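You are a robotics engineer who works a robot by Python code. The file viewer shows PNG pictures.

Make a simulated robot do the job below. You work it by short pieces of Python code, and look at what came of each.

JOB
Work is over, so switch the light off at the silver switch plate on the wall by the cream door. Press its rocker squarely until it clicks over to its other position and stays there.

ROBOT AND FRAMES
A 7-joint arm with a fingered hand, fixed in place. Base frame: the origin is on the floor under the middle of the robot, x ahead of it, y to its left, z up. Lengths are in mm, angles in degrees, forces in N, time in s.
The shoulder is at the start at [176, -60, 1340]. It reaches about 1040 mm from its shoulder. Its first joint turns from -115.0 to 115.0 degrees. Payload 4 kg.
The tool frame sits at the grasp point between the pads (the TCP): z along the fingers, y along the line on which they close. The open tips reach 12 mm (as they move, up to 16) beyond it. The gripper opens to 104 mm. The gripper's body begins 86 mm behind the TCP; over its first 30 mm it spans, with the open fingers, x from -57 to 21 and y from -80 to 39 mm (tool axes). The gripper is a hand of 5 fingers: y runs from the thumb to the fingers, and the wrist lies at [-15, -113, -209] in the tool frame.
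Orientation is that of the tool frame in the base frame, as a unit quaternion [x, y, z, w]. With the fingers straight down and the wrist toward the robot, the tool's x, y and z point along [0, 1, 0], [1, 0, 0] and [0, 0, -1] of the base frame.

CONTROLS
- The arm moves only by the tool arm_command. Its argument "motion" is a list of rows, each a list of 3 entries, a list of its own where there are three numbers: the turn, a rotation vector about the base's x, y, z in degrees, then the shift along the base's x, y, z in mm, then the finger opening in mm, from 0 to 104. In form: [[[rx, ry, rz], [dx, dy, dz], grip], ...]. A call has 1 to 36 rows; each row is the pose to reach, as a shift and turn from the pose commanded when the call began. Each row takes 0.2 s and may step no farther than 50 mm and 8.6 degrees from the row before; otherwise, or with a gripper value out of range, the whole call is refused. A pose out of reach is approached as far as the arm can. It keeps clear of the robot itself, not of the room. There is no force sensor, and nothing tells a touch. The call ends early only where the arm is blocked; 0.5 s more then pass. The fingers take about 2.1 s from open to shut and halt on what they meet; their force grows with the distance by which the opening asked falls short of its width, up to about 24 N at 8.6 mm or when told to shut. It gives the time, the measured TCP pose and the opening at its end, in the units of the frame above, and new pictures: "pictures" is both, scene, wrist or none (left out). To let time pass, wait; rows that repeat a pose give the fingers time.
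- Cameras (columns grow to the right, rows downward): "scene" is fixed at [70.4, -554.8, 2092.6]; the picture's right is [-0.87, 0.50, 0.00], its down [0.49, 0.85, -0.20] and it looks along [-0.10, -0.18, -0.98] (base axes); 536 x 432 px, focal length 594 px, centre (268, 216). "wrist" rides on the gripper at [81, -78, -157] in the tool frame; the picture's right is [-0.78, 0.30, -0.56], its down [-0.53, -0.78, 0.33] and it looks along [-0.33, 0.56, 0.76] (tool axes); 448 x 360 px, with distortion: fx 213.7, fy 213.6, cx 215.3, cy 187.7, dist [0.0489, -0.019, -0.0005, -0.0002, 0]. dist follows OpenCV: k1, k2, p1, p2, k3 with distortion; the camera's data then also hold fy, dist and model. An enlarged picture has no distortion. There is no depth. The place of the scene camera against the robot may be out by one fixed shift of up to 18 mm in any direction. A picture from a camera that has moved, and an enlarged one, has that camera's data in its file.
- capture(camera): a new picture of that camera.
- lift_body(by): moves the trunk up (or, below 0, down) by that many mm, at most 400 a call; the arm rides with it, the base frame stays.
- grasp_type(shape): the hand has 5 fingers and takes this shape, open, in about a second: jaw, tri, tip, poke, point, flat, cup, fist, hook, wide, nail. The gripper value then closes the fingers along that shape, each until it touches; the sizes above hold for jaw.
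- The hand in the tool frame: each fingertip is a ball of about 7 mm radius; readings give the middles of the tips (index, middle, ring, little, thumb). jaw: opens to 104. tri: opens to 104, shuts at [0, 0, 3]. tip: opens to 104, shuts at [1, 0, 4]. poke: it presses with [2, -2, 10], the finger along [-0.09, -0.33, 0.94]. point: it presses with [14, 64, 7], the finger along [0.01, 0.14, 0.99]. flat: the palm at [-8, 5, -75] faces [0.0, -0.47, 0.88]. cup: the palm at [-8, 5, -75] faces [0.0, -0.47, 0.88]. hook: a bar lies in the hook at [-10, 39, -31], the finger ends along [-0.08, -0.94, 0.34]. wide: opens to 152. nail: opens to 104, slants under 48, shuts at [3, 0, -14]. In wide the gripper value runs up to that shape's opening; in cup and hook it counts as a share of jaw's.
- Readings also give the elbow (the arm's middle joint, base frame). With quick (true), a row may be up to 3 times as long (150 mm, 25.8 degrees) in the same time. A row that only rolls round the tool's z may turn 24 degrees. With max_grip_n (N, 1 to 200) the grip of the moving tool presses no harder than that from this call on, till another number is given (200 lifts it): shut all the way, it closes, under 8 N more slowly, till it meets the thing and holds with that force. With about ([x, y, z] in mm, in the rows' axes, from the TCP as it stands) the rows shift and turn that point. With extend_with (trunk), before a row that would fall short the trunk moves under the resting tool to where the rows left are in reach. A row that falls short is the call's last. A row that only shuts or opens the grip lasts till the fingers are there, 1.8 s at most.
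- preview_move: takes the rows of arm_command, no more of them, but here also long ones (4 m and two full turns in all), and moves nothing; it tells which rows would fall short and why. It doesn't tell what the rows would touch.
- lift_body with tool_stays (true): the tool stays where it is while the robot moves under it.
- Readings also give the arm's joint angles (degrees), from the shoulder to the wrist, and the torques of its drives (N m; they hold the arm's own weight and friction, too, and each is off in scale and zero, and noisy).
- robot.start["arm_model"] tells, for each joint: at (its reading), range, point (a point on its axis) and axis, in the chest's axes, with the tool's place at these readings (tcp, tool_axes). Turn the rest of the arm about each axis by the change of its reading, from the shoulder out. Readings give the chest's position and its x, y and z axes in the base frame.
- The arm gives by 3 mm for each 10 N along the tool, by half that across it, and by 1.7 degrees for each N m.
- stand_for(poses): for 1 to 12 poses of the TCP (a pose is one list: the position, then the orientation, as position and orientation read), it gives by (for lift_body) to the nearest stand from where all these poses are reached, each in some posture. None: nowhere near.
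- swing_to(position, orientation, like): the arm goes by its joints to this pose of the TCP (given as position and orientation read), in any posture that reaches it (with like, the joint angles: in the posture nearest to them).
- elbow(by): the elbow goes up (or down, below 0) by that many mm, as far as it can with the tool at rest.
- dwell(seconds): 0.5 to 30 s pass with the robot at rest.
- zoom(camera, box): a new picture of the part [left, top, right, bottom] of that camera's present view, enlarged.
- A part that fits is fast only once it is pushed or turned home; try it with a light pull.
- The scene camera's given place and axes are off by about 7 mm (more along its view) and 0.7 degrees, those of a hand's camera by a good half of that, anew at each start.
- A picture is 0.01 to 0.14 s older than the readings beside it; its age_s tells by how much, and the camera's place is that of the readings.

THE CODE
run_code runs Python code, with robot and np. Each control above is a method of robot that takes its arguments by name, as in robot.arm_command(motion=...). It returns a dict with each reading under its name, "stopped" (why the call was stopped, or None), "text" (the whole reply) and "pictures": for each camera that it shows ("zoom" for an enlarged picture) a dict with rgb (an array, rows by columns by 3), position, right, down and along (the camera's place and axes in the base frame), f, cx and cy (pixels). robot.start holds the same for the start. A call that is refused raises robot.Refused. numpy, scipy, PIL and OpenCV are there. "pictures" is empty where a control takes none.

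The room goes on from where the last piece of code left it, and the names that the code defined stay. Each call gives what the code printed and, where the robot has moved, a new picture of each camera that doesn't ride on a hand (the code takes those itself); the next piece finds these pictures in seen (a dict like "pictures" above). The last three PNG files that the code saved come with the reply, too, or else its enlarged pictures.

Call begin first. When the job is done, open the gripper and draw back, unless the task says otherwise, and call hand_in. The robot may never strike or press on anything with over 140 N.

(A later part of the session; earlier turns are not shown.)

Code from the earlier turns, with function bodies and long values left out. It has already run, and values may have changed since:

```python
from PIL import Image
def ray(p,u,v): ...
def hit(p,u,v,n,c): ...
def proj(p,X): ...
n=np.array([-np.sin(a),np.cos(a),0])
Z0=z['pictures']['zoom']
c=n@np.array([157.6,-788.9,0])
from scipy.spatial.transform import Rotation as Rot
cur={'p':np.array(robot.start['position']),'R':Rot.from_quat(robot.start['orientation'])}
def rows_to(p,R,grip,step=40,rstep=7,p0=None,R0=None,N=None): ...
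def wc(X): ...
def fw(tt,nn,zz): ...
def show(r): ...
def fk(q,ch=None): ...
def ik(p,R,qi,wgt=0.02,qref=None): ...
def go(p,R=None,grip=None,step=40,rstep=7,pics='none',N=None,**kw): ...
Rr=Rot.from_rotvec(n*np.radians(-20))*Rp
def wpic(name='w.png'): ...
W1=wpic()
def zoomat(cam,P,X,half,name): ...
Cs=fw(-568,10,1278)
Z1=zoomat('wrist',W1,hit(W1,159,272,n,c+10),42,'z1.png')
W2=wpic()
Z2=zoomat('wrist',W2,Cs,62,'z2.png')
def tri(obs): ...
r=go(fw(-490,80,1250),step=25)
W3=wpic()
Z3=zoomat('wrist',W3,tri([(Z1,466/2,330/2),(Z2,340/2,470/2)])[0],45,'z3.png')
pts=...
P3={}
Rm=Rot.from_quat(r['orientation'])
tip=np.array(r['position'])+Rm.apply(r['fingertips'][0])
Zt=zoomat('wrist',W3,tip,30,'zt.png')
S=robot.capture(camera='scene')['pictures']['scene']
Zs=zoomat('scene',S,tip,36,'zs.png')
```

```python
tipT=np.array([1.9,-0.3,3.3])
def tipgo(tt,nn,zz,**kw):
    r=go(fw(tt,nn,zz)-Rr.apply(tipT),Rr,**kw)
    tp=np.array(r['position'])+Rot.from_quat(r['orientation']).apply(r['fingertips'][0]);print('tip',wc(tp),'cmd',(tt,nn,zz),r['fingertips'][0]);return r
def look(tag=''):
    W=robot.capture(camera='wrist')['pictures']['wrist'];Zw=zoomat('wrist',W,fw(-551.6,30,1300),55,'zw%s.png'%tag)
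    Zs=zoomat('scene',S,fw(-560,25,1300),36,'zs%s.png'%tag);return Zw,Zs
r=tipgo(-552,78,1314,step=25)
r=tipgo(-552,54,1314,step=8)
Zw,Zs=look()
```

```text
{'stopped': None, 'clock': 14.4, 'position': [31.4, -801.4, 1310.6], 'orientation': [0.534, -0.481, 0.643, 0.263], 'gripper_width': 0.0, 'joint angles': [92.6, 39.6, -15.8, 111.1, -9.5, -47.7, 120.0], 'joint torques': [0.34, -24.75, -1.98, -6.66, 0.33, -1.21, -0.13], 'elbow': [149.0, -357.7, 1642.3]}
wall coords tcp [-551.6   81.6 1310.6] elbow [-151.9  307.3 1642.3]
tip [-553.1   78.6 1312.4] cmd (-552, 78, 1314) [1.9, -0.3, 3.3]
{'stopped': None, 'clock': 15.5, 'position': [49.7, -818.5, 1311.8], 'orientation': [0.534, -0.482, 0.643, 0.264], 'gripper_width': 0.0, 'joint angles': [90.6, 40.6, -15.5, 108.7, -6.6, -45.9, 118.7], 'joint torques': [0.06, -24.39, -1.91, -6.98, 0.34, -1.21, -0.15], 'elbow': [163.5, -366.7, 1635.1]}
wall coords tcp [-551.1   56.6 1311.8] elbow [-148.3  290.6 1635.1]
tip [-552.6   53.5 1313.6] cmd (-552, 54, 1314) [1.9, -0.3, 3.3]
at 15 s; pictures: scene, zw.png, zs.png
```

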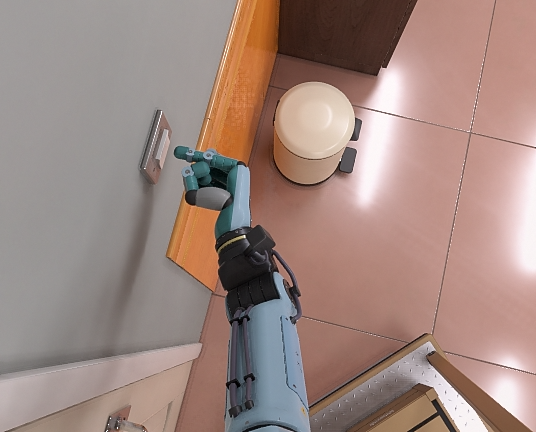

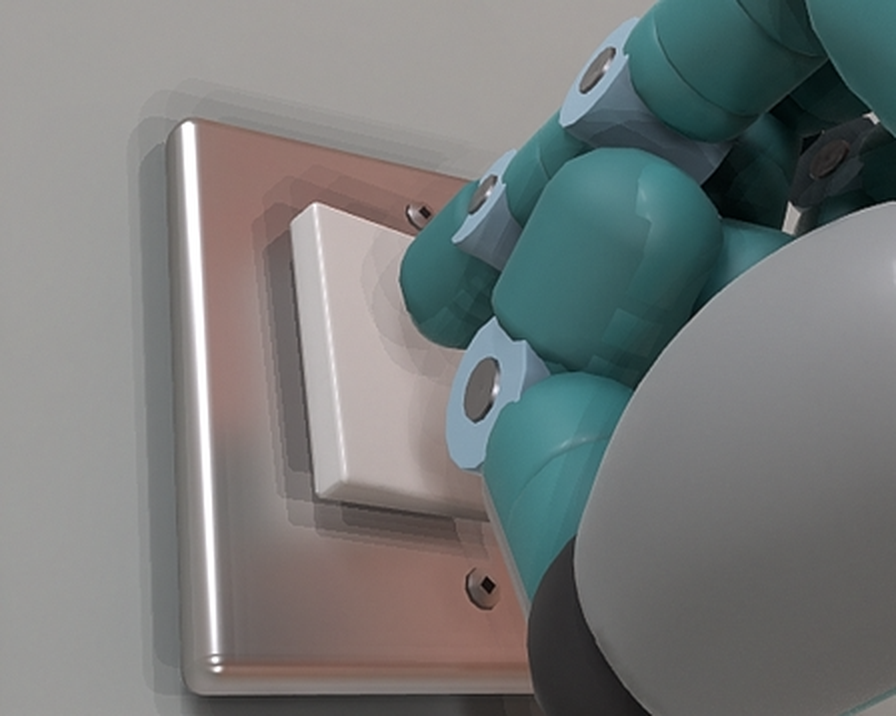

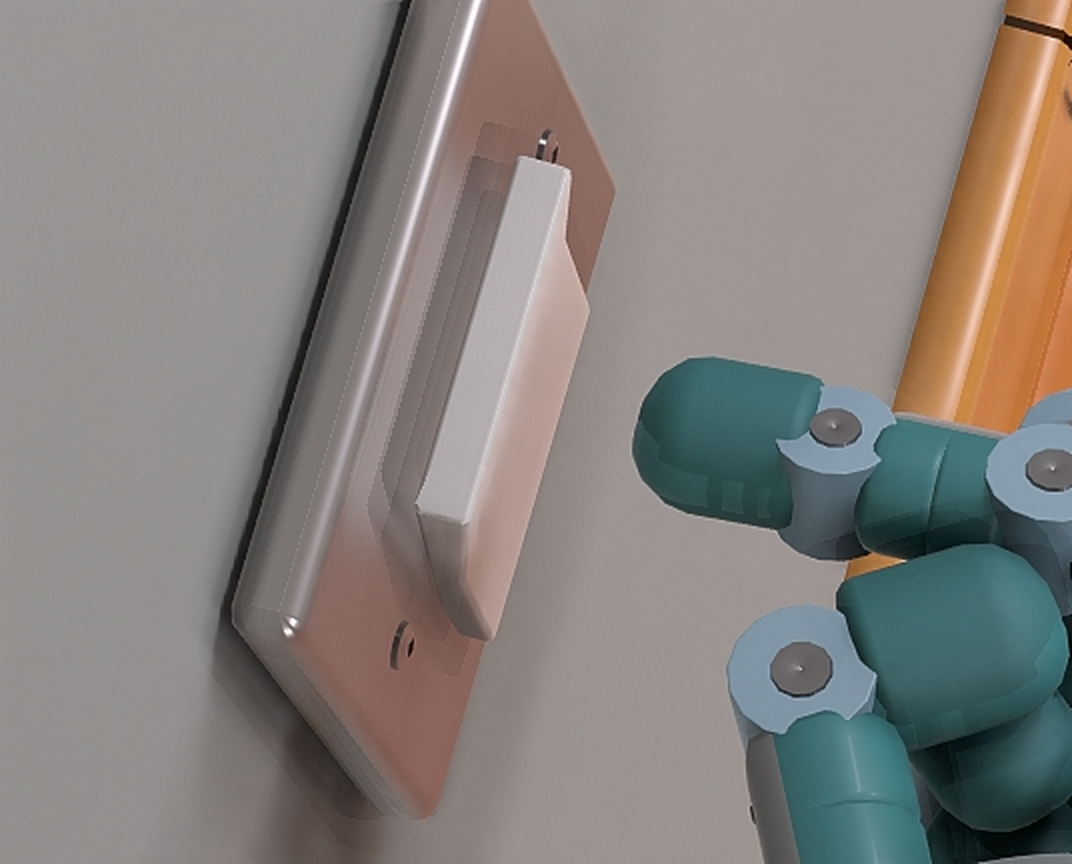

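```python
r=tipgo(-553.5,42,1314.5,step=4)
r=tipgo(-553.5,39,1314.5,step=1.5)
Zw,Zs=look()
```

```text
{'stopped': None, 'clock': 16.7, 'position': [57.7, -829.4, 1312.6], 'orientation': [0.534, -0.481, 0.643, 0.263], 'gripper_width': 0.0, 'joint angles': [89.8, 41.1, -15.4, 107.1, -5.5, -44.5, 118.3], 'joint torques': [0.9, -24.47, -1.81, -7.05, 0.26, -1.16, -0.06], 'elbow': [164.7, -366.2, 1635.7]}
wall coords tcp [-553.3   43.2 1312.6] elbow [-147.1  290.1 1635.7]
tip [-554.8   40.2 1314.4] cmd (-553.5, 42, 1314.5) [1.9, -0.3, 3.3]
{'stopped': None, 'clock': 17.8, 'position': [60.0, -830.9, 1313.6], 'orientation': [0.534, -0.482, 0.643, 0.264], 'gripper_width': 0.0, 'joint angles': [89.6, 41.2, -15.4, 106.7, -5.1, -44.3, 118.1], 'joint torques': [0.02, -24.58, -1.57, -7.32, 0.13, -1.25, -0.12], 'elbow': [166.9, -370.8, 1633.9]}
wall coords tcp [-552.8   40.5 1313.6] elbow [-148.8  285.4 1633.9]
tip [-554.3   37.3 1315.5] cmd (-553.5, 39, 1314.5) [2.0, -0.4, 3.5]
at 18 s; pictures: scene, zw.png, zs.png
```

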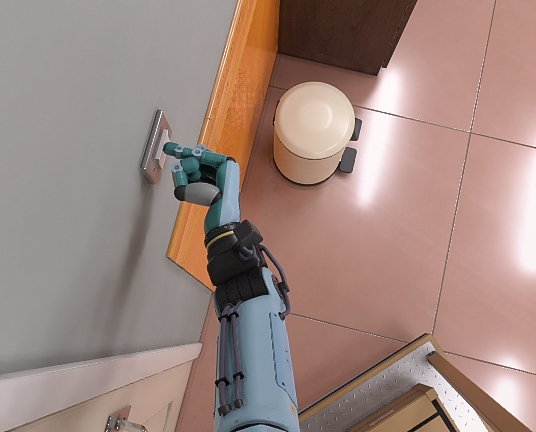

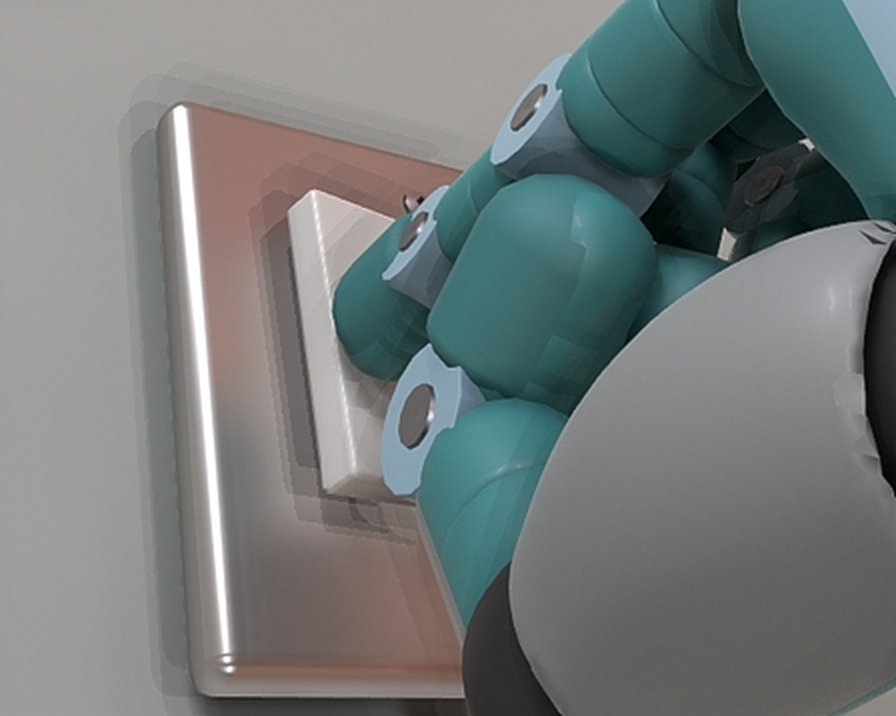

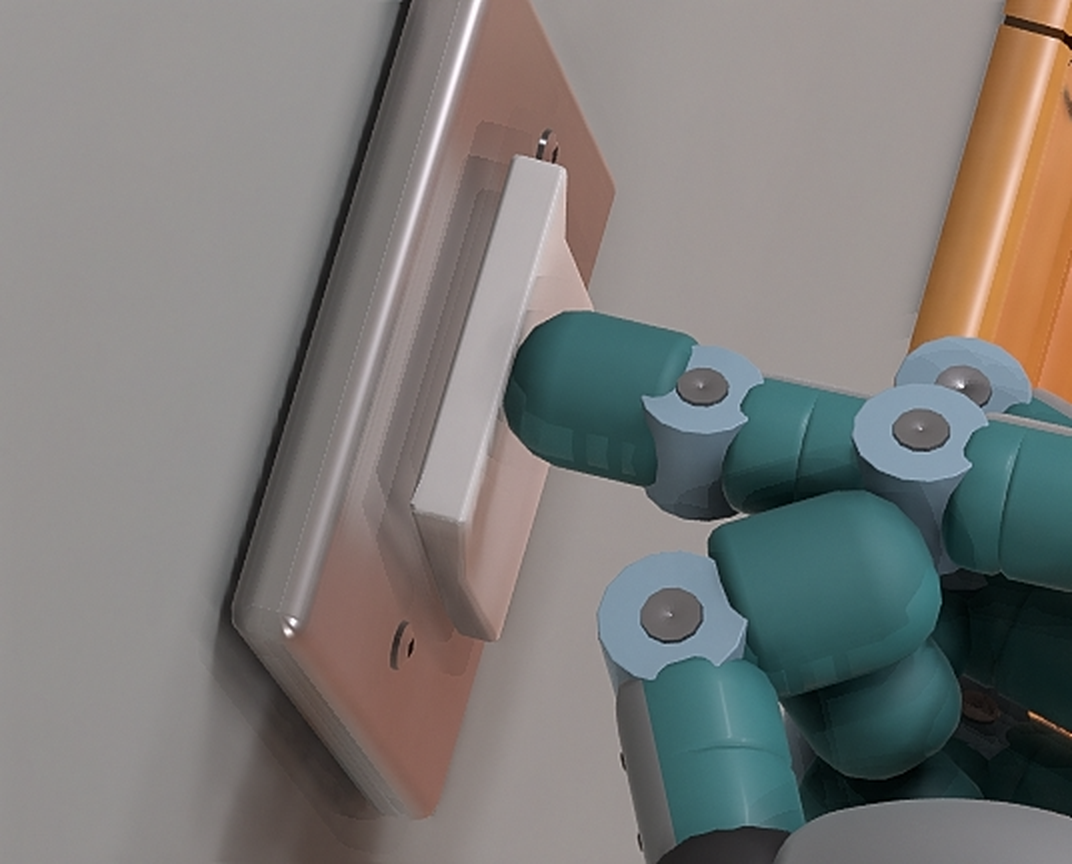

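```python
r=tipgo(-553.5,36,1314.2,step=1)
Zw,Zs=look()
```

```text
{'stopped': None, 'clock': 19.2, 'position': [62.7, -830.8, 1312.0], 'orientation': [0.534, -0.481, 0.643, 0.263], 'gripper_width': 0.0, 'joint angles': [89.4, 41.5, -15.4, 106.5, -4.8, -44.3, 117.9], 'joint torques': [0.63, -25.29, -1.89, -6.71, 0.17, -1.26, -0.09], 'elbow': [166.9, -370.8, 1634.0]}
wall coords tcp [-550.8   38.7 1312. ] elbow [-148.8  285.4 1634. ]
tip [-554.6   35.6 1313.5] cmd (-553.5, 36, 1314.2) [2.4, 1.8, 4.1]
at 19 s; pictures: scene, zw.png, zs.png
```

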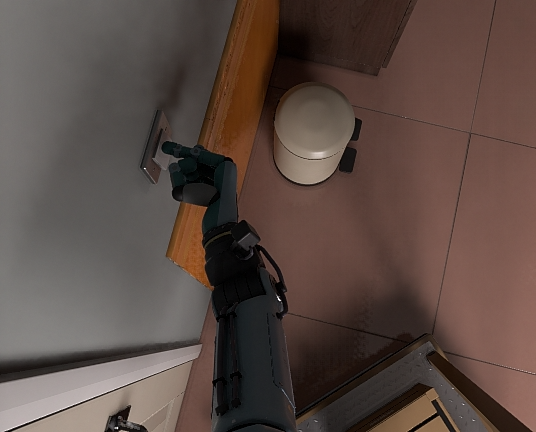

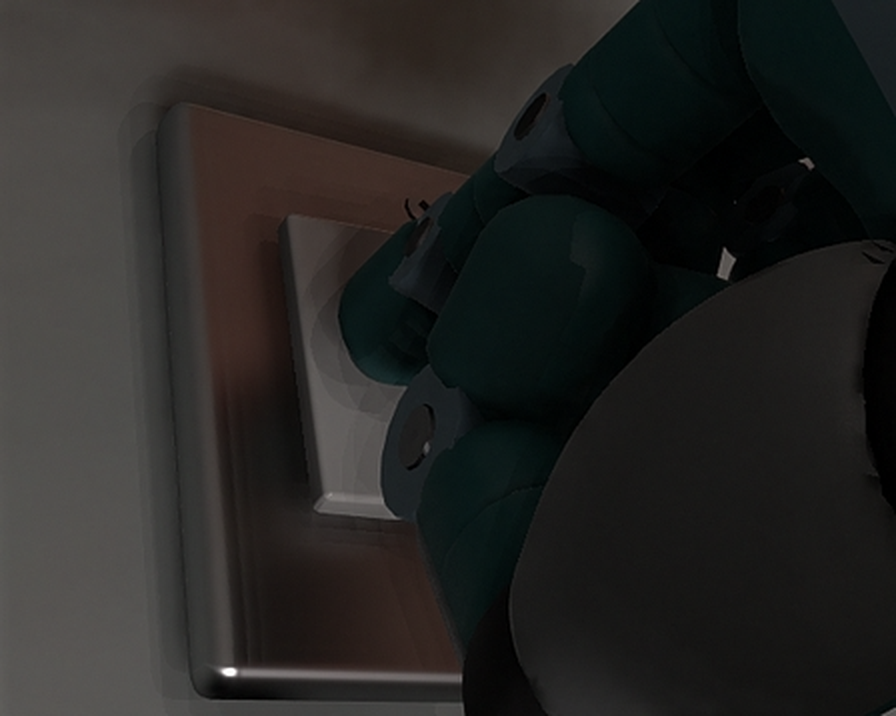

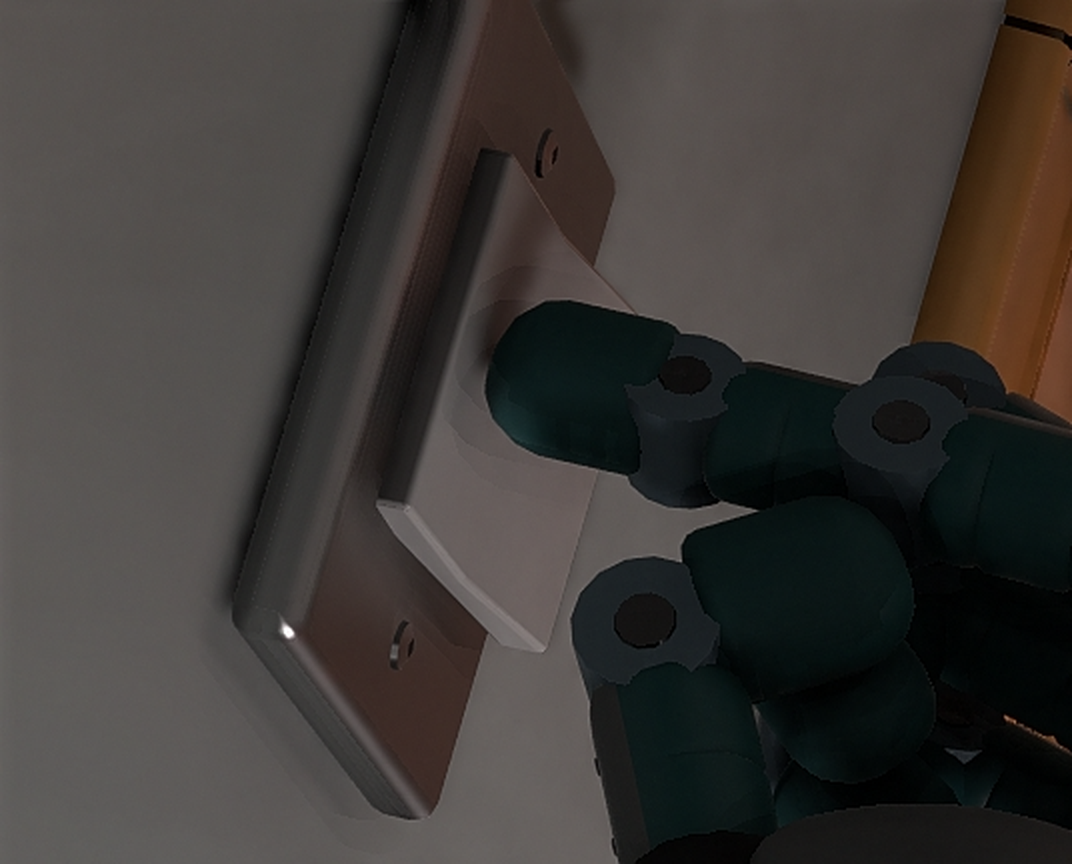

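```python
r=tipgo(-553.5,60,1314.2,step=8)
r=tipgo(-520,185,1320,step=25)
r=robot.grasp_type(shape='jaw');cur['g']=104
r=go(cur['p'],grip=104,N=1)
r=robot.dwell(seconds=3);show(r)
Rm=Rot.from_quat(r['orientation']);print([wc(np.array(r['position'])+Rm.apply(f)) for f in r['fingertips']])
W=wpic()
Zs=zoomat('scene',S,fw(-560,25,1300),36,'zs.png')
```

```text
{'stopped': None, 'clock': 20.3, 'position': [45.2, -814.6, 1312.0], 'orientation': [0.533, -0.482, 0.644, 0.264], 'gripper_width': 0.0, 'joint angles': [91.4, 40.4, -15.3, 109.1, -7.4, -46.1, 118.9], 'joint torques': [0.88, -25.01, -1.62, -6.44, 0.14, -1.32, -0.06], 'elbow': [157.3, -364.7, 1637.0]}
wall coords tcp [-551.4   62.5 1312. ] elbow [-151.2  296.5 1637. ]
tip [-553.    60.1 1314.2] cmd (-553.5, 60, 1314.2) [2.4, -0.2, 2.7]
{'stopped': None, 'clock': 22.0, 'position': [-21.7, -704.5, 1317.2], 'orientation': [0.534, -0.481, 0.643, 0.264], 'gripper_width': 0.0, 'joint angles': [96.4, 34.2, -22.1, 124.4, -20.3, -58.0, 124.9], 'joint torques': [1.09, -21.42, -2.31, -5.29, 0.31, -1.3, -0.05], 'elbow': [131.1, -322.9, 1672.2]}
wall coords tcp [-519.4  187.3 1317.2] elbow [-139.5  344.4 1672.2]
tip [-520.9  184.9 1319.4] cmd (-520, 185, 1320) [2.4, -0.2, 2.7]
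{'stopped': None, 'clock': 23.2, 'position': [-22.0, -704.2, 1317.3], 'orientation': [0.533, -0.482, 0.643, 0.265], 'gripper_width': 102.9, 'joint angles': [96.4, 34.1, -22.1, 124.4, -20.3, -58.0, 124.9], 'joint torques': [0.48, -21.48, -1.98, -5.54, 0.42, -1.23, -0.12], 'elbow': [131.1, -322.9, 1672.2]}
wall coords tcp [-519.4  187.7 1317.3] elbow [-139.5  344.4 1672.2]
{'stopped': None, 'clock': 26.2, 'position': [-22.0, -704.2, 1317.4], 'orientation': [0.533, -0.482, 0.643, 0.265], 'gripper_width': 102.9, 'joint angles': [96.4, 34.1, -22.1, 124.4, -20.3, -58.0, 124.9], 'joint torques': [0.36, -21.09, -1.97, -5.66, 0.42, -1.24, -0.13], 'elbow': [131.1, -322.9, 1672.2]}
wall coords tcp [-519.4  187.7 1317.4] elbow [-139.5  344.4 1672.2]
[array([-569.5,  202.4, 1304.4]), array([-569. ,  203.1, 1287.6]), array([-562.1,  205.1, 1270.7]), array([-546.6,  219.1, 1260.2]), array([-467.4,  165.9, 1337.7])]
at 26 s; pictures: scene, w.png, zs.png
```

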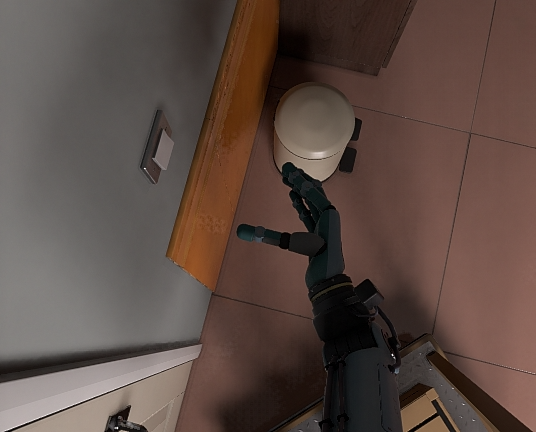

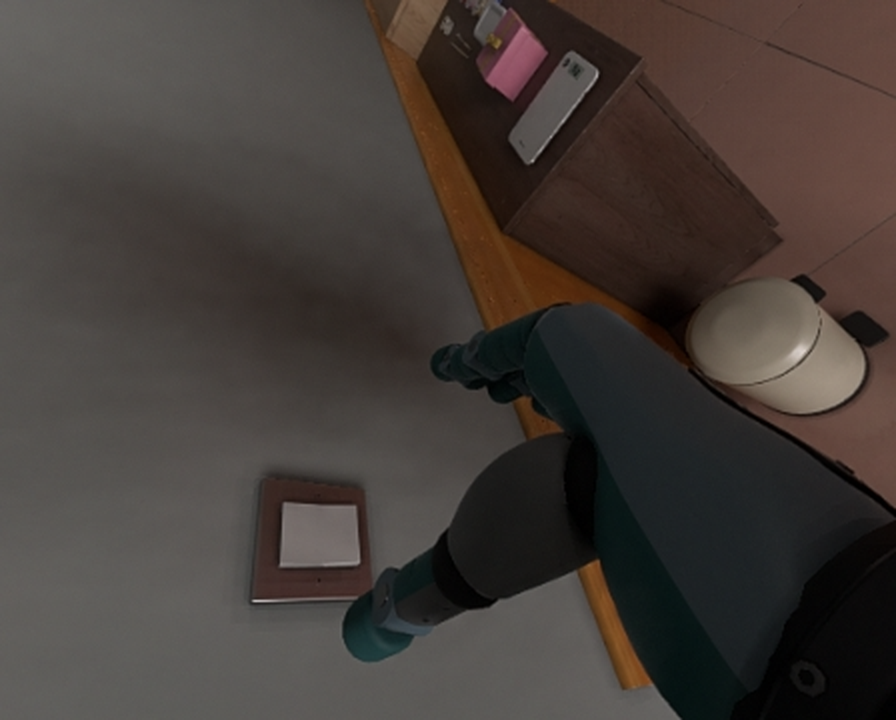

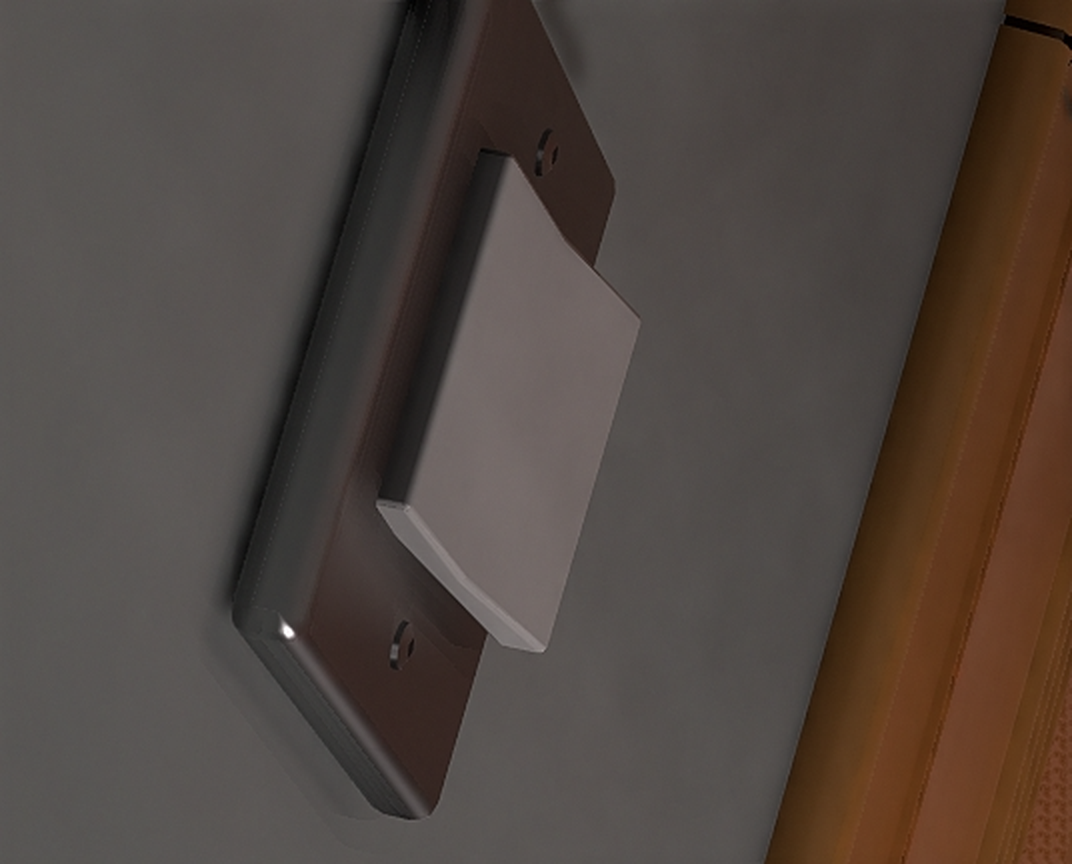

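Request:
hand_in()

```text
Handed in.
```

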